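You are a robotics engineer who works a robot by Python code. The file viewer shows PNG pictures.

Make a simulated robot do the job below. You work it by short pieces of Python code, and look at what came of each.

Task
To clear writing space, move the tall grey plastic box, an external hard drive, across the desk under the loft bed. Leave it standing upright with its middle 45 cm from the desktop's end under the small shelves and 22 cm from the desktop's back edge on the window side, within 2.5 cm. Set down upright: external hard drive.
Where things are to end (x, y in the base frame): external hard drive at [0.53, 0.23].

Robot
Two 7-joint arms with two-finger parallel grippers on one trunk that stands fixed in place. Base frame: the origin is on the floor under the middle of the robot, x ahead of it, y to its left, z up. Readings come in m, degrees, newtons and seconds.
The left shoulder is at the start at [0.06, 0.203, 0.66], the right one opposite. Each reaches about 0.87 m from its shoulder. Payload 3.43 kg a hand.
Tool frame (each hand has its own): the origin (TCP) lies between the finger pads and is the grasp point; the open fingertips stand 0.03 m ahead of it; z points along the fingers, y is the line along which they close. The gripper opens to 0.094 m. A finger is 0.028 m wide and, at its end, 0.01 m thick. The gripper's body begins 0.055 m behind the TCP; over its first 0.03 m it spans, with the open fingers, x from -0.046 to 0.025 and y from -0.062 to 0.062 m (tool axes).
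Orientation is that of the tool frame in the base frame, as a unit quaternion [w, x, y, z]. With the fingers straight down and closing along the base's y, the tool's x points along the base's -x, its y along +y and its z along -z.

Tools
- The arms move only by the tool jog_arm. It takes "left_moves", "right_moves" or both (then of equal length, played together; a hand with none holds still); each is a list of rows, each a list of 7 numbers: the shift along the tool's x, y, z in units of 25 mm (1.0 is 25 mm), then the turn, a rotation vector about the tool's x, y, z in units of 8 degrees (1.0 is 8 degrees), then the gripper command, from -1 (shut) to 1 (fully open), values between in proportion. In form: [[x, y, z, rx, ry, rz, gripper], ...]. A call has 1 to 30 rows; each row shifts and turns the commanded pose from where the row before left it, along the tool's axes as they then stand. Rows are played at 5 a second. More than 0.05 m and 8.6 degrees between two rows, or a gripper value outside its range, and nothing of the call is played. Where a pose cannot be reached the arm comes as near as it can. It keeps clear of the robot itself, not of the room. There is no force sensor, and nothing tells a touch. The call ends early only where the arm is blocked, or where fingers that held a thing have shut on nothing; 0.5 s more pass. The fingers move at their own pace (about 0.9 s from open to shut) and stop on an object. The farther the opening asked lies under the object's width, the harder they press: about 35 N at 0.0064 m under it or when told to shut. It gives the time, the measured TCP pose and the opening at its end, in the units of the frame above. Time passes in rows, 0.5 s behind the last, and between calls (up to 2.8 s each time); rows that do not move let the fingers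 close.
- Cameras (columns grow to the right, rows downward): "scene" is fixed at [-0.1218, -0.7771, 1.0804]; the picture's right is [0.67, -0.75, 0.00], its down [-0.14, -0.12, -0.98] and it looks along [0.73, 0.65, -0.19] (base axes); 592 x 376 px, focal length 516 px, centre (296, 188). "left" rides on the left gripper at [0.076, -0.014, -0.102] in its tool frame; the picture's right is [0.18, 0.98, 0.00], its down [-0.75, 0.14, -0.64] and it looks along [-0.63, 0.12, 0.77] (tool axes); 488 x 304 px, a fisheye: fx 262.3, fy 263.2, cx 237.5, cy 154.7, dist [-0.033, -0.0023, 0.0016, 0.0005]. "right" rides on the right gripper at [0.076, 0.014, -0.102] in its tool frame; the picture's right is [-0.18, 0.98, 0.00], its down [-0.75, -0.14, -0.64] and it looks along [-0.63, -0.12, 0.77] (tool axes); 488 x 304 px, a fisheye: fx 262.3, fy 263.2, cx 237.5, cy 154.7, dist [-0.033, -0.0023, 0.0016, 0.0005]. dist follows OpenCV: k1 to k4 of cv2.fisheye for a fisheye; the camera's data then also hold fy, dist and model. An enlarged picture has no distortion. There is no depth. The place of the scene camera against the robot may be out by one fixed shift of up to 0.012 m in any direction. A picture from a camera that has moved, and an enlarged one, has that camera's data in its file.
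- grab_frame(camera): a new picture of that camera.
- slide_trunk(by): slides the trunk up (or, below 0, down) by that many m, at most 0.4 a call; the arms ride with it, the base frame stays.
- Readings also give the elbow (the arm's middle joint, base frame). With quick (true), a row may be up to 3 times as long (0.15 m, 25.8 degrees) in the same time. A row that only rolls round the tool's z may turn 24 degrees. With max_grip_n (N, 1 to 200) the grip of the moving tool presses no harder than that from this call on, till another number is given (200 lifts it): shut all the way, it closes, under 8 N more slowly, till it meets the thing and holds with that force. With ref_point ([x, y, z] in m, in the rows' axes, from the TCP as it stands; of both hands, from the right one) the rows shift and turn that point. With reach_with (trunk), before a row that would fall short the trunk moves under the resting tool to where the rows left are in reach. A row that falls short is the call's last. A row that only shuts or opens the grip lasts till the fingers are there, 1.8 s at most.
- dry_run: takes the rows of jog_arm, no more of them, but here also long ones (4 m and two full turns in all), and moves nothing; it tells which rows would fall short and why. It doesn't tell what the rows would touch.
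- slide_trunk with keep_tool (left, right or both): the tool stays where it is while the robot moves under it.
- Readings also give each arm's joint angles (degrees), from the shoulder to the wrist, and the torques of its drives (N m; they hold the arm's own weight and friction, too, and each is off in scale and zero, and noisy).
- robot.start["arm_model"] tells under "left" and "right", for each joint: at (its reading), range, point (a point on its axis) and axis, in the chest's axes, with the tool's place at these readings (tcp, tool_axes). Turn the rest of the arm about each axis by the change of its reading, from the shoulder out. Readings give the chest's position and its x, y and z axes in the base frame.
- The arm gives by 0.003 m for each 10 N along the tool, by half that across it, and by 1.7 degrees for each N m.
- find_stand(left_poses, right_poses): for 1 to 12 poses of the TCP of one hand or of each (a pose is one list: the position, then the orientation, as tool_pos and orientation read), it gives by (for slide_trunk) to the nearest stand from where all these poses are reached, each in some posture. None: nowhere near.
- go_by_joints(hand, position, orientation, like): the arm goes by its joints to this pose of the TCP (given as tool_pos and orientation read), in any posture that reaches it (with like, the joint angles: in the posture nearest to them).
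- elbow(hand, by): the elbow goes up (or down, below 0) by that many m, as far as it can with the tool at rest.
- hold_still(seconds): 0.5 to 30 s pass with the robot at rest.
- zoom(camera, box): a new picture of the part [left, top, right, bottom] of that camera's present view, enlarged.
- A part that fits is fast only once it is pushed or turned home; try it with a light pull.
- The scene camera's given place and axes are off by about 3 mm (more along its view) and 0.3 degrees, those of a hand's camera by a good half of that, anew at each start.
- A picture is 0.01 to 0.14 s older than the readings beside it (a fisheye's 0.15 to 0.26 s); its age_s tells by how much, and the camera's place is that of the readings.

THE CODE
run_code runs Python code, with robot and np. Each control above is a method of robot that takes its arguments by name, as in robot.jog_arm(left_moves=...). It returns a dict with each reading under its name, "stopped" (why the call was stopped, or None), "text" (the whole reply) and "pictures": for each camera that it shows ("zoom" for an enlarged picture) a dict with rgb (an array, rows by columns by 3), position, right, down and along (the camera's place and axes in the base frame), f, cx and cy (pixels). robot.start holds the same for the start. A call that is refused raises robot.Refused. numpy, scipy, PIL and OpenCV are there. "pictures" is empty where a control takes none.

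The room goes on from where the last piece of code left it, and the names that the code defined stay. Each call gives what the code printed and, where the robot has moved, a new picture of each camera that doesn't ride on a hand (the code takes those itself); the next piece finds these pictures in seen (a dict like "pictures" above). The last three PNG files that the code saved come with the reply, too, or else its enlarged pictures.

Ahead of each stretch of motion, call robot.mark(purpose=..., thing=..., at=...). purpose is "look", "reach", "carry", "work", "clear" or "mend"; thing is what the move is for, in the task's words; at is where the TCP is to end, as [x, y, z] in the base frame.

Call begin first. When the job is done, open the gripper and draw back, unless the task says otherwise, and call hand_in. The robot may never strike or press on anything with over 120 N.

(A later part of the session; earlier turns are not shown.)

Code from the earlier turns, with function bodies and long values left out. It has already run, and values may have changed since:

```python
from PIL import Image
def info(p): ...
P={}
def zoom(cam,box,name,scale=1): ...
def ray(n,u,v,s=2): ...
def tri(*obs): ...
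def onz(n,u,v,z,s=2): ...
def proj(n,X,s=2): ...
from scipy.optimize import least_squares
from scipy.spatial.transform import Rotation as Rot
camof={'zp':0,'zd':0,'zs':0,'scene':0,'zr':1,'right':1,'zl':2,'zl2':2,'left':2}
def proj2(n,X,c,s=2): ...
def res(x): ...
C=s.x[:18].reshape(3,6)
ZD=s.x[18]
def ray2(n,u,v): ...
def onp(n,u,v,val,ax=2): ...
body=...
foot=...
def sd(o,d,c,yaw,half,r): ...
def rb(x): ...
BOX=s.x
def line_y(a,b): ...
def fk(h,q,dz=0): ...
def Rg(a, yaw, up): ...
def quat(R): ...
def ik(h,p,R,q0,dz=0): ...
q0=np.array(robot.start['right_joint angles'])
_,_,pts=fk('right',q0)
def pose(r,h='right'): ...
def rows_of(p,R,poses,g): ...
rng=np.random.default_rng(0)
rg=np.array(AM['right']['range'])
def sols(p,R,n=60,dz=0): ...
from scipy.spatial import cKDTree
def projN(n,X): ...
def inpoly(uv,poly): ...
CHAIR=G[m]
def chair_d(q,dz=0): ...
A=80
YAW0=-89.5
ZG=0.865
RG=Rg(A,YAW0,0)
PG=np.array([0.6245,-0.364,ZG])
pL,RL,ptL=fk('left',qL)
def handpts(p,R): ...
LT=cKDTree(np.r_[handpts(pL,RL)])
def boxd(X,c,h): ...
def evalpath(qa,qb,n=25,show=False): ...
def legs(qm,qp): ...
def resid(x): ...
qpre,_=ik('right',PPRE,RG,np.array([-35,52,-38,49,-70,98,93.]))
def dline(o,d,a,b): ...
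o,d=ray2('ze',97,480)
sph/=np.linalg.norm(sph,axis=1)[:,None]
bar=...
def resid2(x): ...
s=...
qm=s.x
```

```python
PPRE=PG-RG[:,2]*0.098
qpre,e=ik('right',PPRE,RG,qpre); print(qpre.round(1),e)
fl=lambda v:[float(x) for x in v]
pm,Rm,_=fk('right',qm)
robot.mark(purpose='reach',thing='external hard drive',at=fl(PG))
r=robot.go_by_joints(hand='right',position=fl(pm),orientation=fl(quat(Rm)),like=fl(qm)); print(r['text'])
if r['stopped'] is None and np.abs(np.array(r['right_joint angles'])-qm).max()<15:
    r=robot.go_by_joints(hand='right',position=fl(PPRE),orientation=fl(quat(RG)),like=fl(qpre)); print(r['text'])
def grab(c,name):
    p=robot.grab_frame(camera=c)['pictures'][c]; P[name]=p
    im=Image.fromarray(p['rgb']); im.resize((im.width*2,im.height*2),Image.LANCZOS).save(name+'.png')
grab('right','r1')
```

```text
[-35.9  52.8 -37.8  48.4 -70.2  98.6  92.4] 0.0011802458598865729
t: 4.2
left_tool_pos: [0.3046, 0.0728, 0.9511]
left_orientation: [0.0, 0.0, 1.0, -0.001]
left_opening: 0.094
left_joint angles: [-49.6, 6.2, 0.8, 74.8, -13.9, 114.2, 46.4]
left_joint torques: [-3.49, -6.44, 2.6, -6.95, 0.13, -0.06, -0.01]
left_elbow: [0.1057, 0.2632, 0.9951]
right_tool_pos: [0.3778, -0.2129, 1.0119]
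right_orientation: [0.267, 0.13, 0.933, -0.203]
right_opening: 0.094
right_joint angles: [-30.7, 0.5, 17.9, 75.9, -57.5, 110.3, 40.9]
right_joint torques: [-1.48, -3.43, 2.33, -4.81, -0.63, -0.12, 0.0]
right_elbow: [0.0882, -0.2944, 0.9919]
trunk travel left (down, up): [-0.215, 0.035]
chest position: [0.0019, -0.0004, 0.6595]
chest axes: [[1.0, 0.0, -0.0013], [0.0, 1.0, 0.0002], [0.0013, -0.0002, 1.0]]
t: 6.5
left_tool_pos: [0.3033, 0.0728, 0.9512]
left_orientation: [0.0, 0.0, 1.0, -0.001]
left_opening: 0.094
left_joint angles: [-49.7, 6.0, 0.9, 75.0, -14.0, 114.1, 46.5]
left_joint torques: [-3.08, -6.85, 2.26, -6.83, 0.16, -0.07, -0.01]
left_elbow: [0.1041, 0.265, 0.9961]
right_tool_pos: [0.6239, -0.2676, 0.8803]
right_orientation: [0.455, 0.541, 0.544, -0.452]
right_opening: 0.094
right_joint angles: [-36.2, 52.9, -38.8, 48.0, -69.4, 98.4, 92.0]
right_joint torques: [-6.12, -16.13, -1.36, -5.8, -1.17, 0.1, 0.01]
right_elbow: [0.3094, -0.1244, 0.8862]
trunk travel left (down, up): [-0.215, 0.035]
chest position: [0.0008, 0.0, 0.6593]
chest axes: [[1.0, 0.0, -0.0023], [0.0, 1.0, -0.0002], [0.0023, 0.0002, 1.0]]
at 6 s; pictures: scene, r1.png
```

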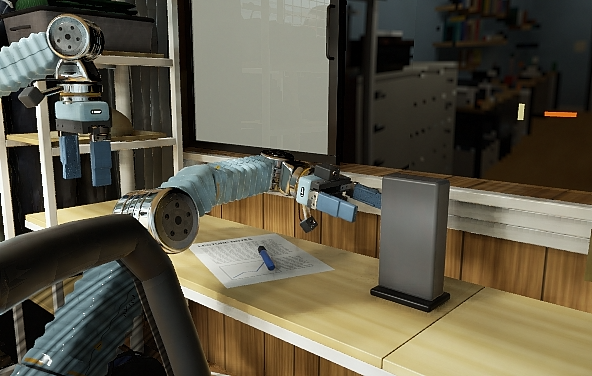

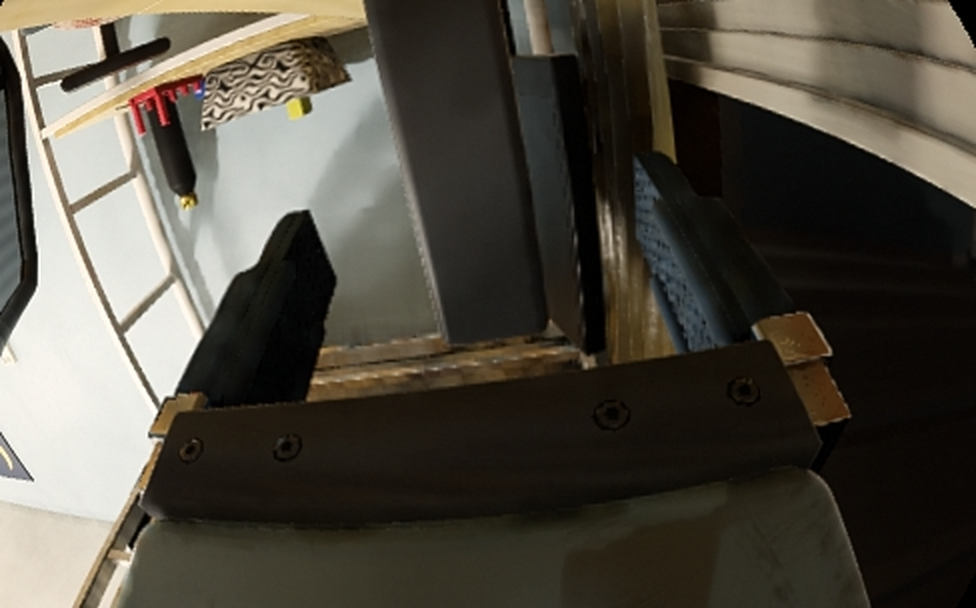

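```python
cur=r
camof['r1']=1
for uv in [(369,30),(404,170),(440,325),(500,30),(520,170),(548,315),(495,339)]:
    print(uv,onp('r1',*uv,-0.331,1))
pc,Rc=pose(cur)
cen=np.array([BOX[0],BOX[1],ZG]); off=RG.T@(cen-PG); print(off)
def carry_path(yaw1,n=24,lift=0.055):
    # drive centre path and hand heading
    out=[]
    tgt=np.array([0.532,0.23,ZG])
    for s_ in np.linspace(0,1,n+1)[1:]:
        u=s_*s_*(3-2*s_)
        R=Rg(A,YAW0+(yaw1-YAW0)*u,0)
        w0=PG-0.205*RG[:,2]; R1=Rg(A,yaw1,0); w1=tgt-R1@off-0.205*R1[:,2]
        w=w0+(w1-w0)*u+np.array([-0.125,0,0])*np.sin(np.pi*u)+[0,0,lift]
        out.append((w+0.205*R[:,2],R))
    return out
W=carry_path(90.5)
q=qpre.copy()
for p,R in [(PG,RG)]+W:
    q,e=ik('right',p,R,q); pt=fk('right',q)[2]; fa=pt[3]+(pt[5]-pt[3])*np.linspace(0,1,12)[:,None]
    print(p.round(3),q.round(0),round(e,1),pt[3].round(3),round(np.linalg.norm(pt[5]-pt[1]),3),round(chair_d(q),3),round(LT.query(fa)[0].min(),3))
print(robot.dry_run(right_moves=rows_of(pc,Rc,[(PG,RG),(PG+[0,0,.03],RG)]+W+[(W[-1][0]-[0,0,.055],W[-1][1])],1))['text'])
```

```text
(369, 30) [ 0.5987 -0.331   0.8133]
(404, 170) [ 0.5996 -0.331   0.8645]
(440, 325) [ 0.5987 -0.331   0.9285]
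(500, 30) [ 0.6409 -0.331   0.8225]
(520, 170) [ 0.6393 -0.331   0.8718]
(548, 315) [ 0.6417 -0.331   0.9311]
(495, 339) [ 0.6192 -0.331   0.9386]
[-2.36202814e-03 -6.34164397e-05  1.33957272e-02]
[ 0.624 -0.364  0.865] [-31.  47. -40.  58. -73.  88.  97.] 0.0 [ 0.304 -0.167  0.903] 0.612 0.213 0.181
[ 0.625 -0.363  0.92 ] [-30.  47. -39.  48. -73.  90.  87.] 0.0 [ 0.306 -0.17   0.902] 0.634 0.212 0.184
[ 0.627 -0.36   0.92 ] [-31.  45. -39.  51. -73.  88.  88.] 0.0 [ 0.298 -0.17   0.91 ] 0.628 0.21 0.182
[ 0.631 -0.354  0.92 ] [-33.  43. -39.  56. -75.  84.  89.] 0.0 [ 0.286 -0.171  0.921] 0.618 0.206 0.182
[ 0.636 -0.345  0.92 ] [-36.  40. -38.  61. -77.  80.  91.] 0.0 [ 0.27  -0.173  0.934] 0.606 0.202 0.182
[ 0.641 -0.331  0.92 ] [-38.  36. -37.  67. -80.  75.  92.] 0.0 [ 0.253 -0.177  0.947] 0.591 0.197 0.182
[ 0.647 -0.312  0.92 ] [-41.  33. -36.  73. -83.  69.  94.] 0.0 [ 0.235 -0.182  0.958] 0.575 0.189 0.181
[ 0.652 -0.286  0.92 ] [-43.  29. -35.  78. -87.  63.  95.] 0.0 [ 0.217 -0.19   0.968] 0.559 0.18 0.176
[ 0.657 -0.254  0.92 ] [-45.  26. -33.  83. -90.  57.  96.] 0.0 [ 0.201 -0.197  0.976] 0.543 0.171 0.17
[ 0.66  -0.215  0.92 ] [-47.  24. -31.  87. -93.  51.  96.] 0.0 [ 0.188 -0.205  0.982] 0.529 0.162 0.162
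[ 0.661 -0.171  0.92 ] [-48.  21. -29.  90. -97.  43.  97.] 0.0 [ 0.178 -0.211  0.986] 0.518 0.156 0.151
[ 0.66  -0.122  0.92 ] [ -49.   20.  -27.   92. -100.   35.   97.] 0.0 [ 0.172 -0.214  0.988] 0.511 0.151 0.141
[ 0.655 -0.072  0.92 ] [ -49.   20.  -25.   93. -102.   27.   98.] 0.0 [ 0.169 -0.215  0.988] 0.507 0.149 0.13
[ 0.648 -0.022  0.92 ] [ -48.   20.  -22.   93. -106.   18.   99.] 0.0 [ 0.171 -0.213  0.988] 0.508 0.15 0.122
[0.638 0.026 0.92 ] [ -45.   21.  -17.   92. -112.    9.  102.] 0.0 [ 0.178 -0.213  0.985] 0.512 0.15 0.116
[0.625 0.07  0.92 ] [ -36.   22.   -5.   90. -118.    2.  102.] 0.1 [ 0.194 -0.22   0.979] 0.52 0.144 0.114
[0.612 0.109 0.92 ] [ -31.   24.    3.   87. -117.   -6.   98.] 0.0 [ 0.209 -0.22   0.972] 0.53 0.145 0.114
[0.597 0.14  0.92 ] [ -30.   27.    5.   84. -117.  -15.   96.] 0.0 [ 0.222 -0.213  0.966] 0.541 0.153 0.114
[0.582 0.166 0.92 ] [ -29.   29.    6.   80. -119.  -23.   96.] 0.0 [ 0.234 -0.205  0.96 ] 0.553 0.162 0.115
[0.569 0.185 0.92 ] [ -29.   32.    7.   76. -120.  -31.   96.] 0.0 [ 0.246 -0.197  0.953] 0.565 0.17 0.116
[0.556 0.198 0.92 ] [ -28.   35.    8.   72. -121.  -38.   96.] 0.0 [ 0.256 -0.189  0.945] 0.576 0.177 0.119
[0.546 0.207 0.92 ] [ -28.   37.    9.   69. -123.  -44.   96.] 0.0 [ 0.265 -0.183  0.939] 0.585 0.183 0.121
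[0.539 0.213 0.92 ] [ -28.   38.    9.   67. -123.  -49.   96.] 0.0 [ 0.271 -0.177  0.933] 0.592 0.187 0.122
[0.534 0.216 0.92 ] [ -28.   39.    9.   65. -124.  -51.   96.] 0.0 [ 0.276 -0.174  0.93 ] 0.597 0.19 0.123
[0.532 0.216 0.92 ] [ -28.   40.   10.   64. -124.  -52.   96.] 0.0 [ 0.277 -0.173  0.928] 0.598 0.191 0.124
every row is in reach
at 6 s; pictures: scene
```

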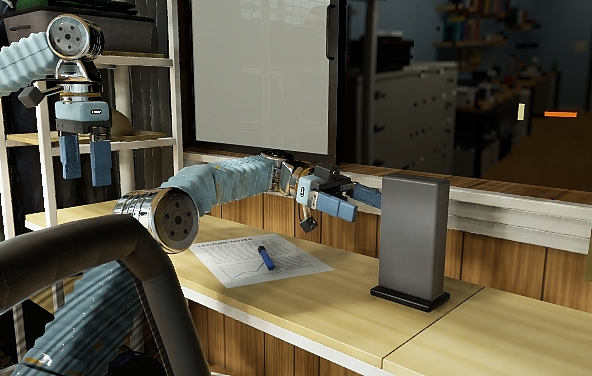

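```python
zoom('right',[130,10,350,190],'r1z',2); camof['r1z']=1
zoom('scene',[280,150,470,270],'s1z',2); camof['s1z']=0
for y in (-0.047,0.047):
    for x in (-0.014,0.014):
        X=pc+Rc@[x,y,0.03]; print(x,y,proj('r1z',X).round(0),proj2('s1z',X,C[0]).round(0))
```

```text
{'position': array([ 0.6376, -0.1532,  0.8244]), 'right': array([ 0.9826, -0.0259,  0.184 ]), 'down': array([-0.1467,  0.4991,  0.854 ]), 'along': array([-0.114 , -0.8663,  0.4865]), 'f': 474.5, 'cx': 237.2, 'cy': 369.9, 'age_s': 0.176, 'rgb': (488, 488, 3)}
{'position': array([-0.1218, -0.7771,  1.0804]), 'right': array([ 0.6658, -0.7462,  0.    ]), 'down': array([-0.139 , -0.124 , -0.9825]), 'along': array([ 0.7331,  0.6541, -0.1862]), 'f': 1609.4, 'cx': 49.9, 'cy': 119.5, 'age_s': 0.107, 'rgb': (376, 592, 3)}
-0.014 -0.047 [223. 686.] [483. 349.]
0.014 -0.047 [159. 544.] [465. 447.]
-0.014 0.047 [773. 599.] [671. 295.]
0.014 0.047 [776. 434.] [653. 386.]
at 6 s; pictures: r1z.png, s1z.png
```

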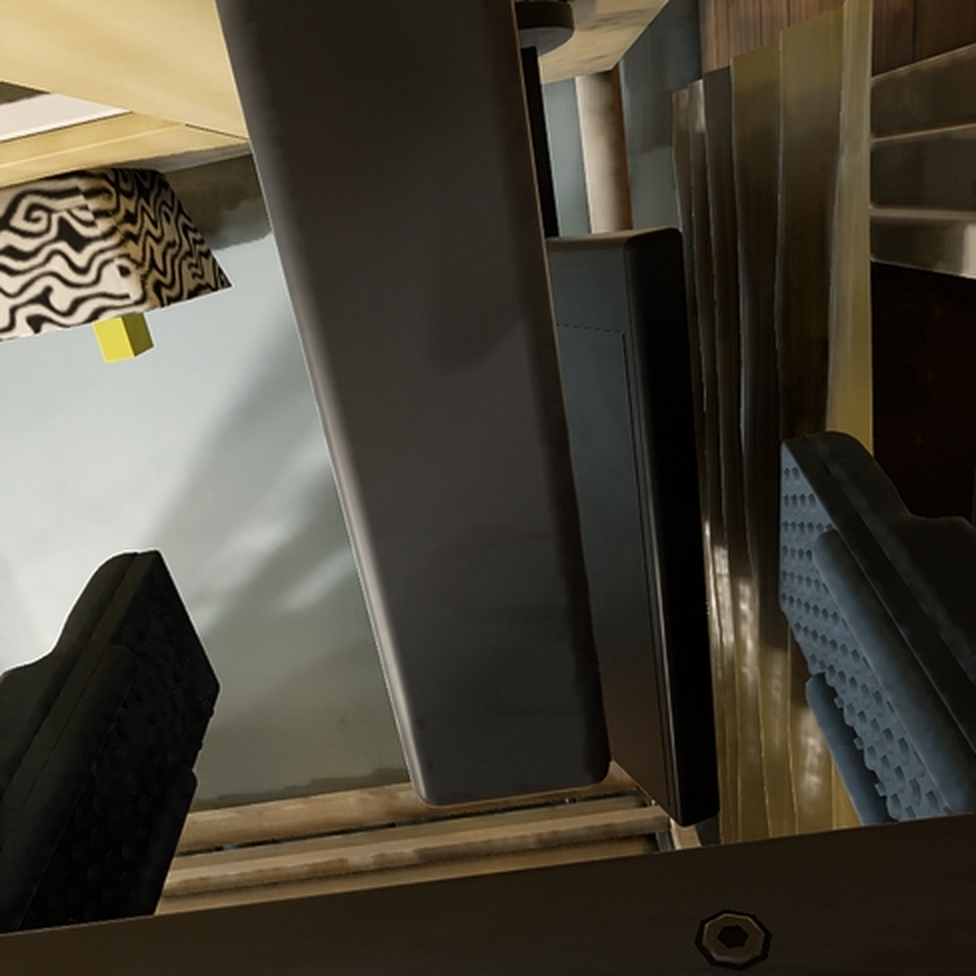

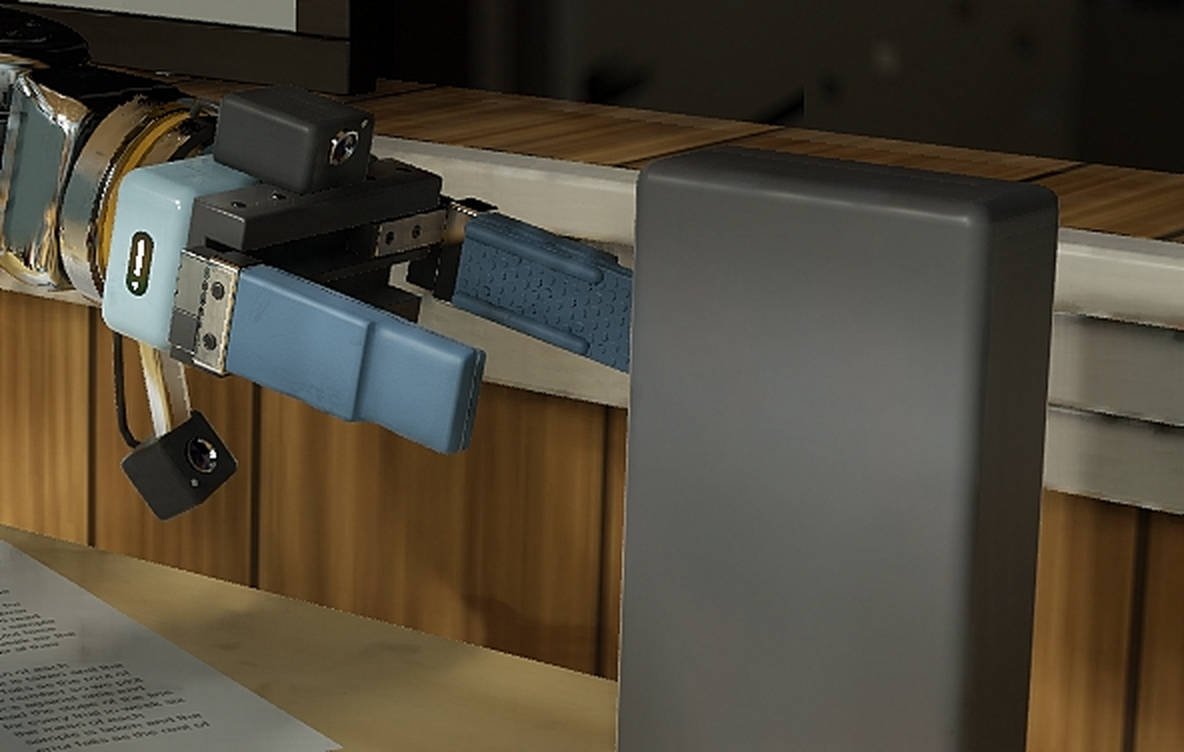

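```python
C=np.r_[C[:3],np.zeros((1,6))]; camof['r1z']=3; camof['r1']=3
body2=[a for a in body if a[0]!='zl']+[('r1z',216,5),('r1z',272,232),('r1z',411,780),('r1z',514,5),('r1z',544,236),('r1z',610,755),('r1z',510,796)]
foot2=[a for a in foot if a[0]!='zl']
def rb2(x):
    cx,cy,yaw,t,w,h,T,W,H,zd=x; r=[]
    for a in body2: r.append(sd(*ray2(*a),np.array([cx,cy,zd+(h+H)/2]),yaw,np.array([t,w,h-H])/2,0.006))
    for a in foot2: r.append(sd(*ray2(*a),np.array([cx,cy,zd+H/2]),yaw,np.array([T,W,H])/2,0.003))
    return np.array(r)*1000
ts=np.linspace(0.1,1.2,4400)
s=least_squares(rb2,[*BOX,ZD],x_scale=0.01); print(s.x.round(4),np.degrees(s.x[2]),s.fun.round(1)); BOX2=s.x
```

```text
[ 0.6211 -0.3795  0.0091  0.045   0.1005  0.2033  0.075   0.1099  0.0113
  0.7372] 0.5206433420565816 [-0.1 -0.1  0.  -0.  -0.4 -0.2 -0.1 -0.1 -0.2 -0.1  0.1 -0.3  0.1  0.6
  0.3  0.2 -0.4  0.8 -0.   0.1 -0.1 -0.2  0.3  0.   0.  -0. ]
at 6 s; pictures: none, as the robot has not moved
```

```python
PG=np.array([0.621,-0.367,ZG])
def line(p,R,p2,R2,n):
    rv=Rot.from_matrix(R.T@R2).as_rotvec(); out=[]
    for s_ in np.linspace(0,1,n+1)[1:]:
        u=s_*s_*(3-2*s_); out.append((p+(p2-p)*u,R@Rot.from_rotvec(rv*u).as_matrix()))
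    return out
W=line(pc,Rc,PG,RG,8)+[(PG,RG)]*3
g=[1,1,0.9,0.8,0.7,0.6,0.5,0.4,0.2,0.0,-1]
robot.mark(purpose='reach',thing='external hard drive',at=fl(PG))
cur=robot.jog_arm(right_moves=rows_of(pc,Rc,W,g)); print(cur['text'])
zoom('scene',[300,150,500,330],'s2z',2); camof['s2z']=0
```

```text
t: 9.8
left_tool_pos: [0.3034, 0.0728, 0.9512]
left_orientation: [0.0, 0.0, 1.0, -0.001]
left_opening: 0.094
left_joint angles: [-49.6, 6.0, 0.9, 75.0, -13.9, 114.1, 46.5]
left_joint torques: [-3.55, -6.17, 2.49, -7.12, 0.15, -0.04, 0.03]
left_elbow: [0.1041, 0.265, 0.9961]
right_tool_pos: [0.6211, -0.3661, 0.8669]
right_orientation: [0.457, 0.537, 0.544, -0.455]
right_opening: 0.0494
right_joint angles: [-31.8, 46.0, -41.4, 59.2, -72.0, 87.5, 96.5]
right_joint torques: [-4.5, -13.58, -1.43, -5.61, -0.67, 0.04, -0.04]
right_elbow: [0.3001, -0.1659, 0.9074]
right joints allow a turn about the tool's z of: [80.0, -270.0]
trunk travel left (down, up): [-0.215, 0.035]
chest position: [0.0006, 0.0, 0.6593]
chest axes: [[1.0, 0.0, -0.002], [0.0, 1.0, -0.0002], [0.002, 0.0002, 1.0]]
{'position': array([-0.1218, -0.7771,  1.0804]), 'right': array([ 0.6658, -0.7462,  0.    ]), 'down': array([-0.139 , -0.124 , -0.9825]), 'along': array([ 0.7331,  0.6541, -0.1862]), 'f': 1079.0, 'cx': 78.8, 'cy': 79.4, 'age_s': 0.094, 'rgb': (376, 592, 3)}
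at 10 s; pictures: scene, s2z.png
```

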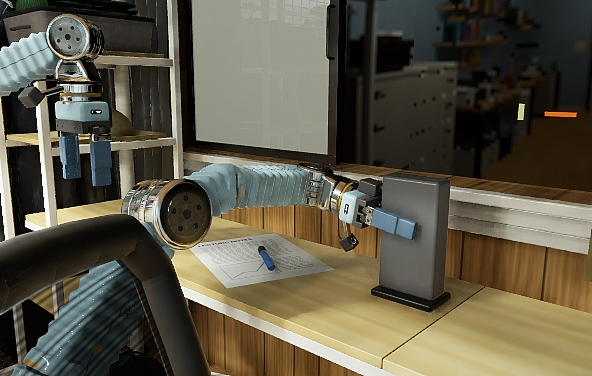

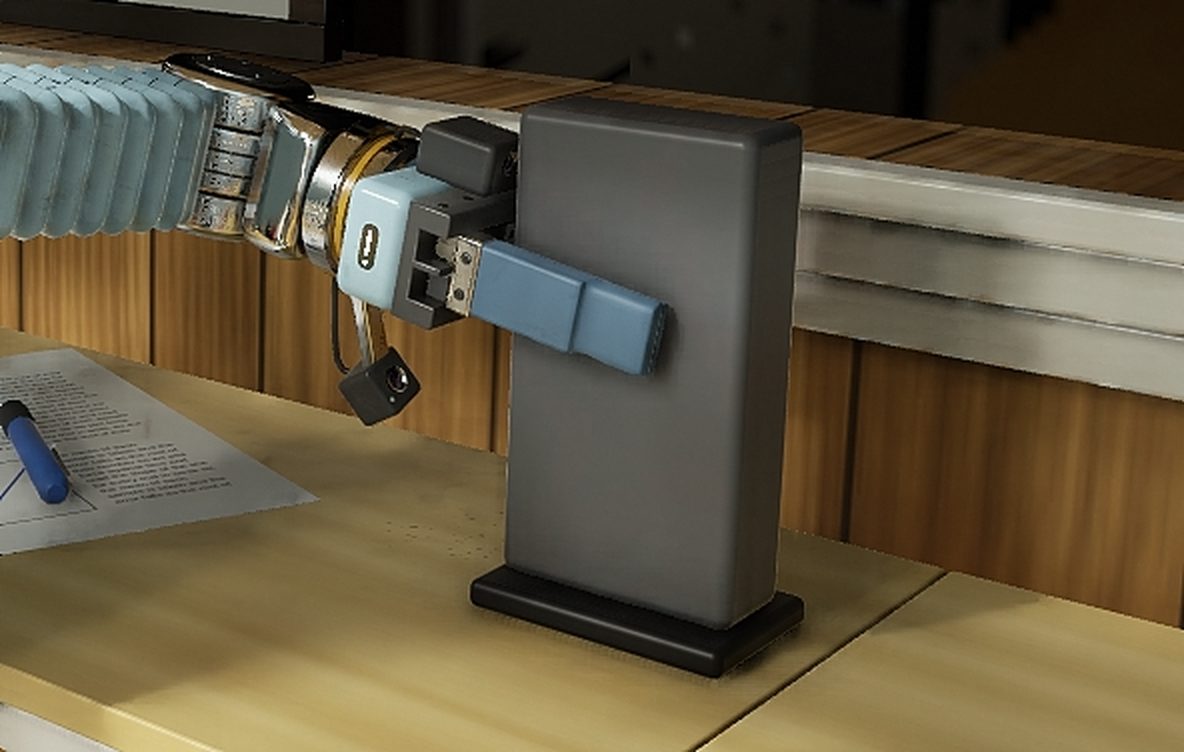

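```python
pcmd=PPRE+RG@Rc.T@(PG-pc); Rcmd=RG@Rc.T@RG
pg,Rgr=pose(cur); print(pcmd,pg,np.degrees(Rot.from_matrix(Rcmd@Rgr.T).as_rotvec()))
base0=np.array([BOX2[0],BOX2[1],BOX2[9]]); Rd0=Rot.from_euler('z',BOX2[2]).as_matrix()
offb=Rgr.T@(base0-pg); Rrel=Rgr.T@Rd0
TGT=np.array([0.531,0.229,BOX2[9]]); TURN=179.5
Rz=lambda d:Rot.from_euler('z',d,degrees=True).as_matrix()
R1=Rz(TURN)@Rgr; P1=TGT-R1@offb; print(P1)
PLIFT=pg+[-0.004,0.004,0.04]
def prof(n,k=5):
    v=np.minimum(1,np.minimum(np.arange(n)+.7,n-np.arange(n)-.3)/k); return np.cumsum(v)/v.sum()
def carry(tilt,us):
    w0=PLIFT-0.205*Rgr[:,2]; w1=P1-0.205*R1[:,2]; out=[]
    for u in us:
        R=Rz(TURN*u)@Rgr; w=w0+(w1-w0)*u+np.array([-0.125,0,0])*np.sin(np.pi*u)
        p=w+0.205*R[:,2]; p[2]=pg[2]+np.interp(u,[0,.08,.2,.7,.8,.9,1],[.04,.05,.055,.055,.05,.038,.018])
        out.append((p,R@Rot.from_euler('y',-tilt*np.sin(np.pi*u)**2,degrees=True).as_matrix()))
    return out
for tilt in (0,2,3,4,5):
    q=np.array(cur['right_joint angles']); Q=[]
    for p,R in carry(tilt,np.linspace(0,1,120)):
        q,e=ik('right',p,R,q); Q.append(q)
    Q=np.array(Q); print(tilt,np.abs(np.diff(Q,axis=0)).sum(0).round(0),np.abs(np.diff(Q,axis=0)).max().round(1),q.round(0),fk('right',q)[2][3].round(3))
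```

```text
[ 0.6210235  -0.36695621  0.86708789] [ 0.6211 -0.3661  0.8669] [ 0.09494381 -0.20969974  0.11926313]
[0.53086977 0.2156506  0.8669    ]
0 [ 54.  48.  67.  63.  60. 134.  36.] 2.5 [ -17.   41.   26.   72. -131.  -44.   93.] [ 0.296 -0.202  0.914]
2 [ 65.  52.  86.  66.  78. 128.  53.] 2.8 [  -8.   46.   44.   72. -150.  -39.  103.] [ 0.318 -0.222  0.89 ]
3 [ 68.  54.  92.  67.  85. 127.  60.] 2.9 [  -5.   48.   50.   72. -157.  -37.  107.] [ 0.327 -0.228  0.88 ]
4 [ 70.  56.  96.  68.  92. 126.  67.] 3.0 [  -3.   50.   55.   72. -164.  -36.  112.] [ 0.334 -0.232  0.871]
5 [ 71.  56.  96.  69.  92. 126.  77.] 3.1 [  -3.   50.   55.   72. -164.  -36.  112.] [ 0.334 -0.232  0.871]
at 10 s; pictures: none, as the robot has not moved
```

```python
robot.mark(purpose='carry',thing='external hard drive',at=fl(P1))
Wl=line(pg,Rgr,PLIFT,Rgr,4)
print(robot.dry_run(right_moves=rows_of(pcmd,Rcmd,[Wl[-1]]+carry(0,prof(28)),-1))['text'])
cur=robot.jog_arm(right_moves=rows_of(pcmd,Rcmd,Wl,-1)); print(cur['text']); pcmd,Rcmd=Wl[-1]
zoom('scene',[300,135,500,315],'s3z',2); camof['s3z']=0
from PIL import ImageDraw
def overlay(name,base,Rd):
    im=Image.open(name+'.png').convert('RGB'); d=ImageDraw.Draw(im)
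    for (t,w,z0,z1) in ((BOX2[3],BOX2[4],BOX2[8],BOX2[5]),(BOX2[6],BOX2[7],0,BOX2[8])):
        V=np.array([[x*t/2,y*w/2,z] for x in(-1,1) for y in(-1,1) for z in(z0,z1)])
        U=[tuple(proj2(name,base+Rd@v,C[camof[name]])) for v in V]
        for i in range(8):
            for b in (1,2,4):
                if not i&b: d.line([U[i],U[i|b]],fill=(0,255,0))
    im.save(name+'.png')
p,R=pose(cur); overlay('s3z',p+R@offb,R@Rrel)
```

```text
every row is in reach
t: 11.1
left_tool_pos: [0.3036, 0.0723, 0.9513]
left_orientation: [0.0, 0.0, 1.0, 0.0]
left_opening: 0.094
left_joint angles: [-49.7, 6.0, 0.9, 75.0, -13.9, 114.1, 46.6]
left_joint torques: [-3.4, -6.42, 2.59, -7.12, 0.12, -0.04, 0.03]
left_elbow: [0.1041, 0.265, 0.9961]
right_tool_pos: [0.6161, -0.3634, 0.9074]
right_orientation: [0.456, 0.537, 0.545, -0.454]
right_opening: 0.0494
right_joint angles: [-32.2, 45.3, -41.6, 53.2, -72.0, 89.6, 90.0]
right_joint torques: [-7.28, -16.87, -2.83, -8.16, -2.67, 0.06, 0.06]
right_elbow: [0.2974, -0.1656, 0.9104]
right joints allow a turn about the tool's z of: [80.0, -260.0]
trunk travel left (down, up): [-0.215, 0.035]
chest position: [0.0011, -0.0004, 0.6592]
chest axes: [[1.0, 0.0, -0.0028], [0.0, 1.0, 0.0004], [0.0028, -0.0004, 1.0]]
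{'position': array([-0.1218, -0.7771,  1.0804]), 'right': array([ 0.6658, -0.7462,  0.    ]), 'down': array([-0.139 , -0.124 , -0.9825]), 'along': array([ 0.7331,  0.6541, -0.1862]), 'f': 1079.0, 'cx': 78.8, 'cy': 110.7, 'age_s': 0.06, 'rgb': (376, 592, 3)}
at 11 s; pictures: scene, s3z.png
```

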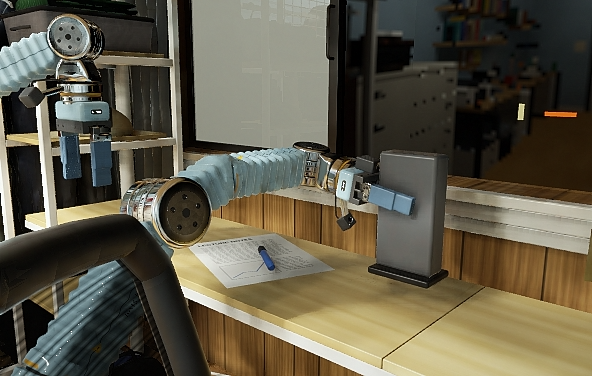

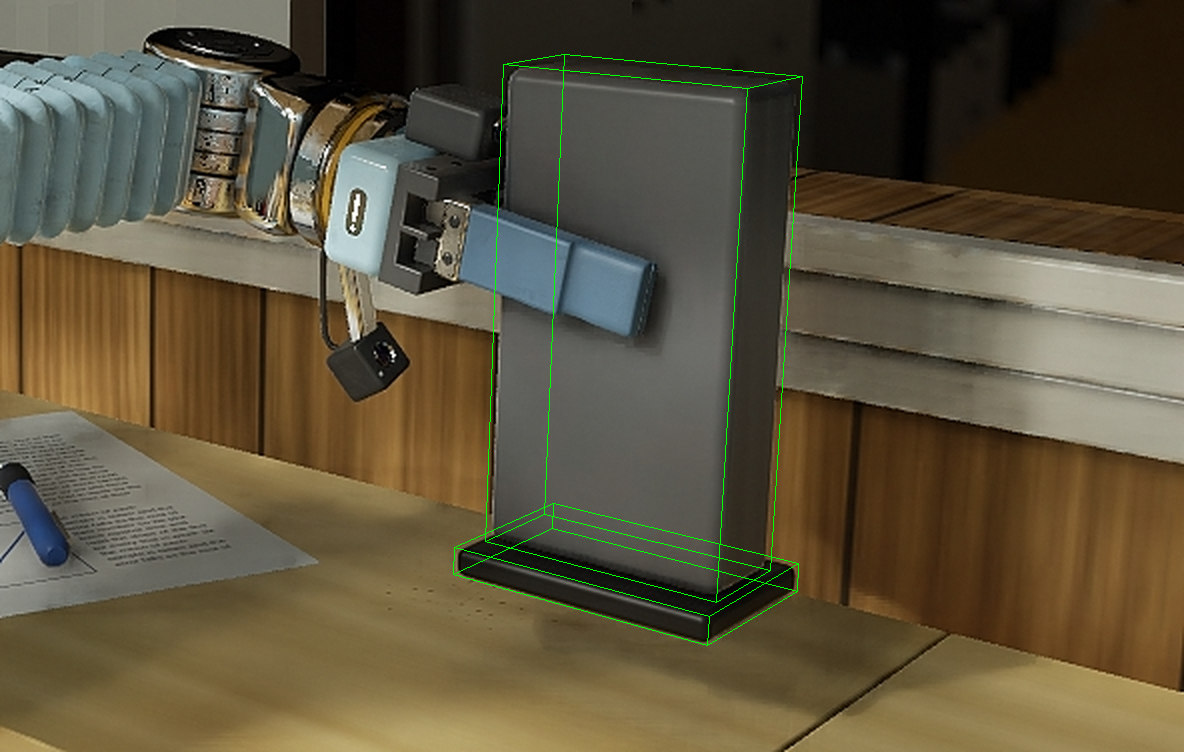

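```python
Wc=carry(0,prof(29))
rows=rows_of(pcmd,Rcmd,Wc,-1); a_=np.array(rows); print(np.linalg.norm(a_[:,:3],axis=1).max()*25,np.linalg.norm(a_[:,3:6],axis=1).max()*8)
cur=robot.jog_arm(right_moves=rows); print(cur['text']); pcmd,Rcmd=Wc[-1]
p,R=pose(cur); print(p+R@offb,np.degrees(Rot.from_matrix(R1@R.T).as_rotvec()))
zoom('scene',[70,110,230,260],'s4z',2); camof['s4z']=0
overlay('s4z',p+R@offb,R@Rrel)
grab('left','l4')
```

```text
33.23532105680385 7.3565573770491905
t: 17.4
left_tool_pos: [0.3036, 0.0732, 0.9511]
left_orientation: [0.0, 0.0, 1.0, -0.001]
left_opening: 0.094
left_joint angles: [-49.7, 6.0, 0.9, 75.0, -13.9, 114.1, 46.5]
left_joint torques: [-3.48, -6.03, 2.59, -7.12, 0.16, 0.0, 0.01]
left_elbow: [0.1041, 0.265, 0.9961]
right_tool_pos: [0.5312, 0.2146, 0.8838]
right_orientation: [-0.455, 0.544, -0.539, -0.455]
right_opening: 0.0494
right_joint angles: [-20.0, 39.9, 20.5, 71.3, -127.7, -46.2, 91.8]
right_joint torques: [-6.2, -19.14, 6.98, -8.64, 2.13, 0.31, 0.0]
right_elbow: [0.2853, -0.1939, 0.9199]
right joints allow a turn about the tool's z of: [80.0, -280.0]
trunk travel left (down, up): [-0.215, 0.035]
chest position: [0.001, 0.0002, 0.6593]
chest axes: [[1.0, 0.0, -0.0027], [0.0, 1.0, -0.0006], [0.0027, 0.0006, 1.0]]
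[0.53131221 0.22743405 0.75402189] [ 0.22781708  0.01939648 -0.2711236 ]
{'position': array([-0.1218, -0.7771,  1.0804]), 'right': array([ 0.6658, -0.7462,  0.    ]), 'down': array([-0.139 , -0.124 , -0.9825]), 'along': array([ 0.7331,  0.6541, -0.1862]), 'f': 1294.8, 'cx': 662.0, 'cy': 195.5, 'age_s': 0.093, 'rgb': (376, 592, 3)}
at 17 s; pictures: scene, s4z.png, l4.png
```

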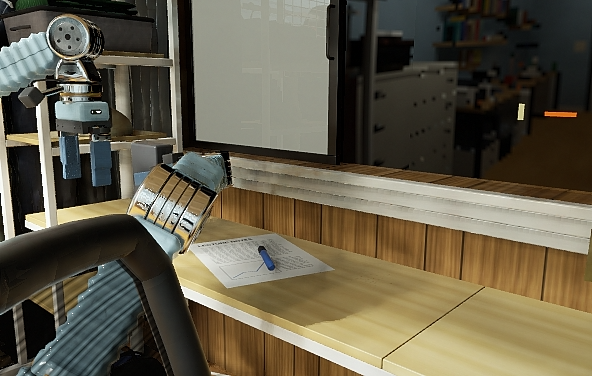

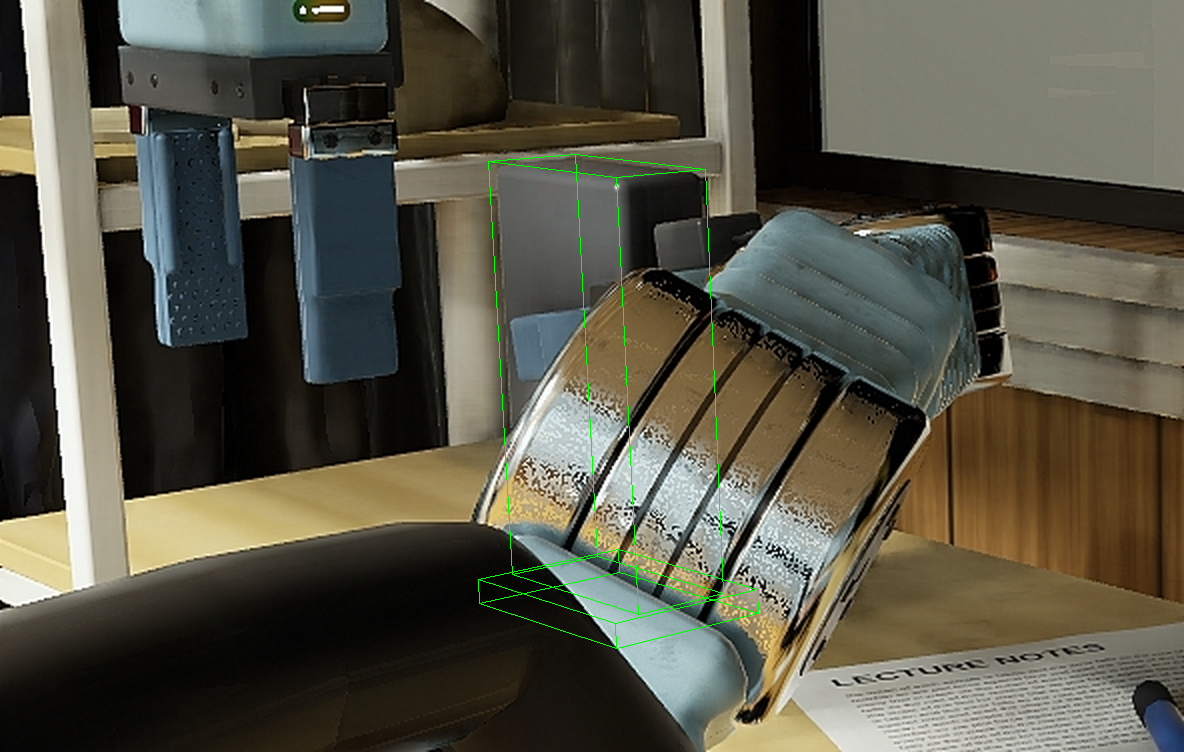

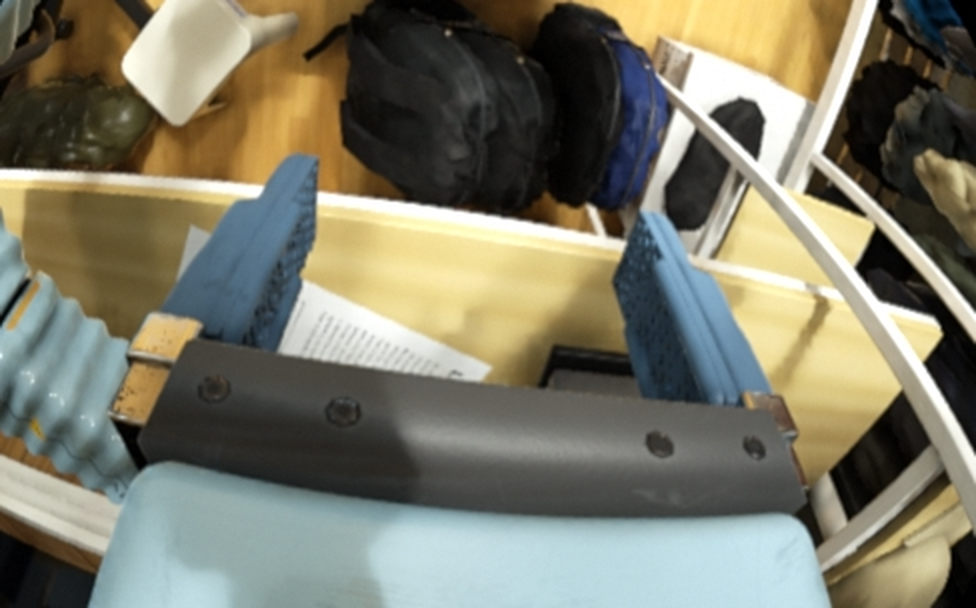

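```python
Wd=line(pcmd,Rcmd,P1+[0,0.001,0],R1,5)
cur=robot.jog_arm(right_moves=rows_of(pcmd,Rcmd,Wd,-1)); print(cur['text']); pcmd,Rcmd=Wd[-1]
p,R=pose(cur); print(p+R@offb)
zoom('scene',[70,110,230,260],'s5z',2); camof['s5z']=0
overlay('s5z',np.r_[(p+R@offb)[:2],BOX2[9]],Rz(TURN)@Rd0)
zoom('left',[230,140,340,220],'l5z',2); camof['l5z']=2
overlay('l5z',np.r_[(p+R@offb)[:2],BOX2[9]],Rz(TURN)@Rd0)
```

```text
t: 18.7
left_tool_pos: [0.3035, 0.0732, 0.9512]
left_orientation: [0.0, 0.0, 1.0, -0.001]
left_opening: 0.094
left_joint angles: [-49.7, 6.0, 0.9, 75.0, -13.9, 114.1, 46.5]
left_joint torques: [-3.35, -6.35, 2.51, -6.95, 0.11, -0.08, 0.02]
left_elbow: [0.1041, 0.265, 0.9961]
right_tool_pos: [0.5314, 0.2178, 0.8686]
right_orientation: [-0.455, 0.543, -0.54, -0.455]
right_opening: 0.0494
right_joint angles: [-19.0, 40.5, 21.3, 73.7, -126.0, -44.8, 88.5]
right_joint torques: [-5.53, -18.72, 6.96, -8.09, 1.85, 0.06, -0.02]
right_elbow: [0.2928, -0.1995, 0.9157]
right joints allow a turn about the tool's z of: [90.0, -280.0]
trunk travel left (down, up): [-0.215, 0.035]
chest position: [0.001, 0.0002, 0.6594]
chest axes: [[1.0, 0.0, -0.0026], [0.0, 1.0, -0.0006], [0.0026, 0.0006, 1.0]]
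[0.53130391 0.23063404 0.73882188]
{'position': array([-0.1218, -0.7771,  1.0804]), 'right': array([ 0.6658, -0.7462,  0.    ]), 'down': array([-0.139 , -0.124 , -0.9825]), 'along': array([ 0.7331,  0.6541, -0.1862]), 'f': 1294.8, 'cx': 662.0, 'cy': 195.5, 'age_s': 0.06, 'rgb': (376, 592, 3)}
{'position': array([0.2287, 0.0591, 1.0524]), 'right': array([-1.857e-01,  9.826e-01, -7.000e-04]), 'down': array([0.7552, 0.1431, 0.6397]), 'along': array([ 0.6287,  0.1182, -0.7686]), 'f': 1075.1, 'cx': 31.1, 'cy': 130.7, 'age_s': 0.21, 'rgb': (488, 488, 3)}
at 19 s; pictures: scene, s5z.png, l5z.png
```

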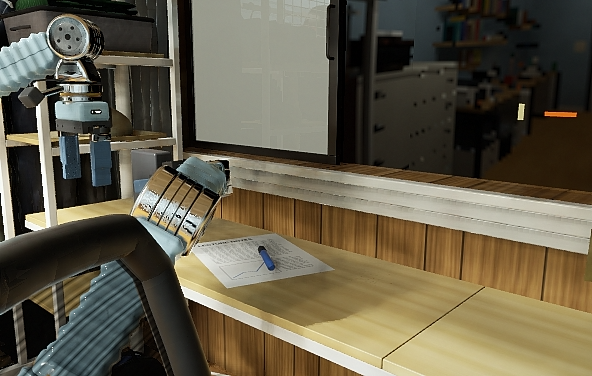

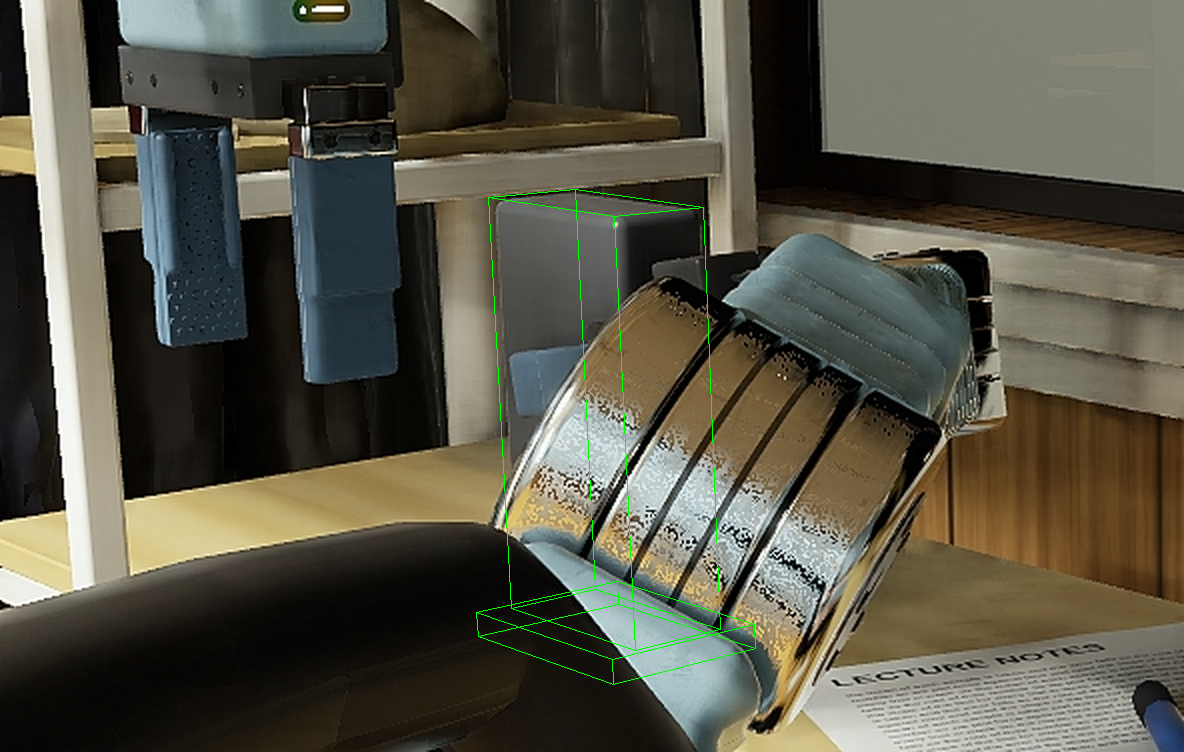

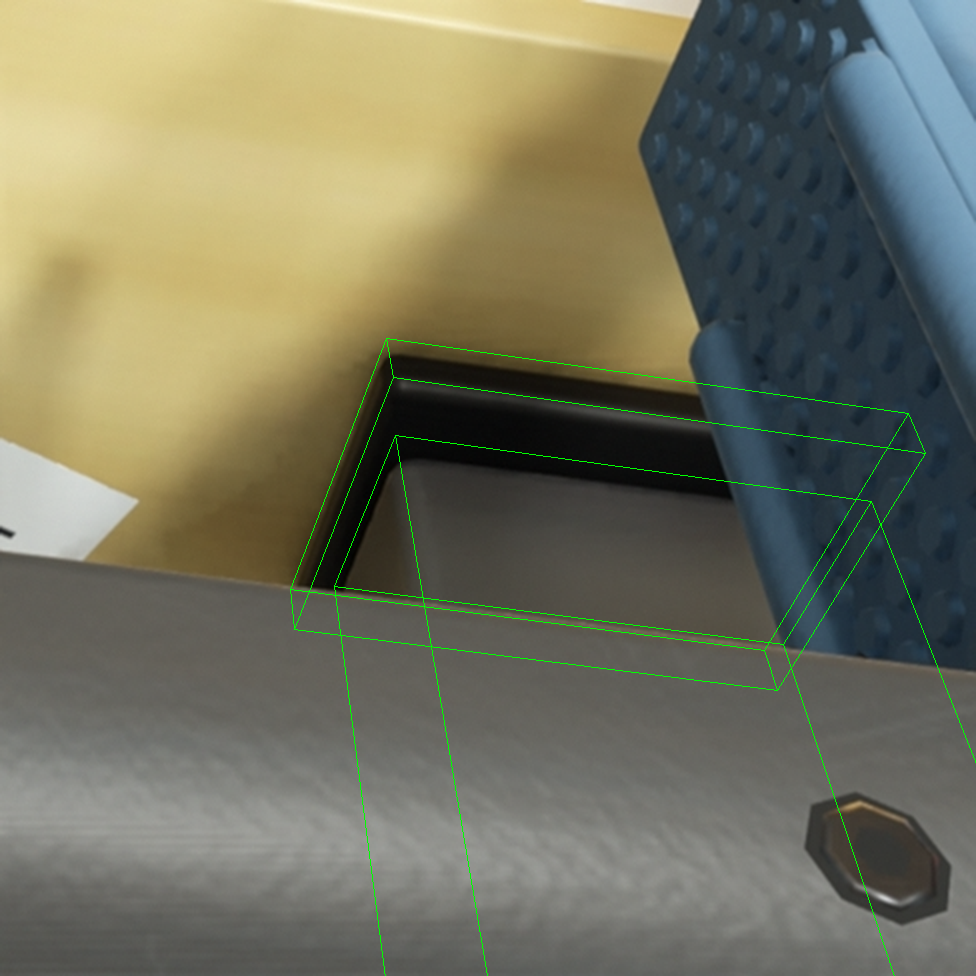

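```python
ps=pcmd+[0,0,-0.0015]
PEND=ps+np.array([0,-0.165,0.045])
Wo=[(ps,Rcmd)]*5+line(ps,Rcmd,PEND,Rcmd,9)
g=[-1,-1,0.15,0.5,0.85]+[1]*9
rows=rows_of(pcmd,Rcmd,Wo,g)
d=robot.dry_run(right_moves=rows)['text']; print(d)
if 'every row' in d:
    robot.mark(purpose='clear',thing='external hard drive',at=fl(PEND))
    cur=robot.jog_arm(right_moves=rows); print(cur['text'])
B=np.array([0.53,0.23,BOX2[9]])
zoom('scene',[70,110,230,260],'s6z',2); camof['s6z']=0; overlay('s6z',B,np.eye(3))
zoom('left',[230,140,340,220],'l6z',2); camof['l6z']=2; overlay('l6z',B,np.eye(3))
zoom('right',[110,0,350,170],'r6z',2); camof['r6z']=3; overlay('r6z',B,np.eye(3))
```

```text
every row is in reach
t: 22.6
left_tool_pos: [0.3035, 0.0725, 0.9513]
left_orientation: [0.0, 0.0, 1.0, -0.001]
left_opening: 0.094
left_joint angles: [-49.6, 6.1, 0.9, 74.9, -13.9, 114.1, 46.5]
left_joint torques: [-3.66, -6.26, 2.57, -7.18, 0.13, -0.04, 0.02]
left_elbow: [0.1068, 0.2693, 0.995]
right_tool_pos: [0.5309, 0.0517, 0.9111]
right_orientation: [-0.455, 0.542, -0.54, -0.456]
right_opening: 0.0939
right_joint angles: [-3.8, 25.7, 20.0, 79.7, -125.5, -62.6, 89.1]
right_joint torques: [-4.56, -12.76, 4.57, -6.12, 1.12, 0.05, 0.05]
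right_elbow: [0.2383, -0.2812, 0.9438]
right joints allow a turn about the tool's z of: [80.0, -280.0]
trunk travel left (down, up): [-0.215, 0.035]
chest position: [0.0007, -0.0002, 0.659]
chest axes: [[1.0, 0.0, -0.002], [0.0, 1.0, 0.0001], [0.002, -0.0001, 1.0]]
{'position': array([-0.1218, -0.7771,  1.0804]), 'right': array([ 0.6658, -0.7462,  0.    ]), 'down': array([-0.139 , -0.124 , -0.9825]), 'along': array([ 0.7331,  0.6541, -0.1862]), 'f': 1294.8, 'cx': 662.0, 'cy': 195.5, 'age_s': 0.093, 'rgb': (376, 592, 3)}
{'position': array([0.2269, 0.0596, 1.0528]), 'right': array([-1.836e-01,  9.830e-01,  3.000e-04]), 'down': array([0.7553, 0.1409, 0.64  ]), 'along': array([ 0.629 ,  0.1177, -0.7684]), 'f': 1075.1, 'cx': 31.1, 'cy': 130.7, 'age_s': 0.21, 'rgb': (488, 488, 3)}
{'position': array([ 0.5156, -0.0634,  0.8535]), 'right': array([-0.9829,  0.0277,  0.182 ]), 'down': array([ 0.1435, -0.5041,  0.8516]), 'along': array([0.1154, 0.8632, 0.4915]), 'f': 417.7, 'cx': 262.3, 'cy': 389.3, 'age_s': 0.195, 'rgb': (488, 488, 3)}
at 23 s; pictures: scene, s6z.png, l6z.png, r6z.png
```

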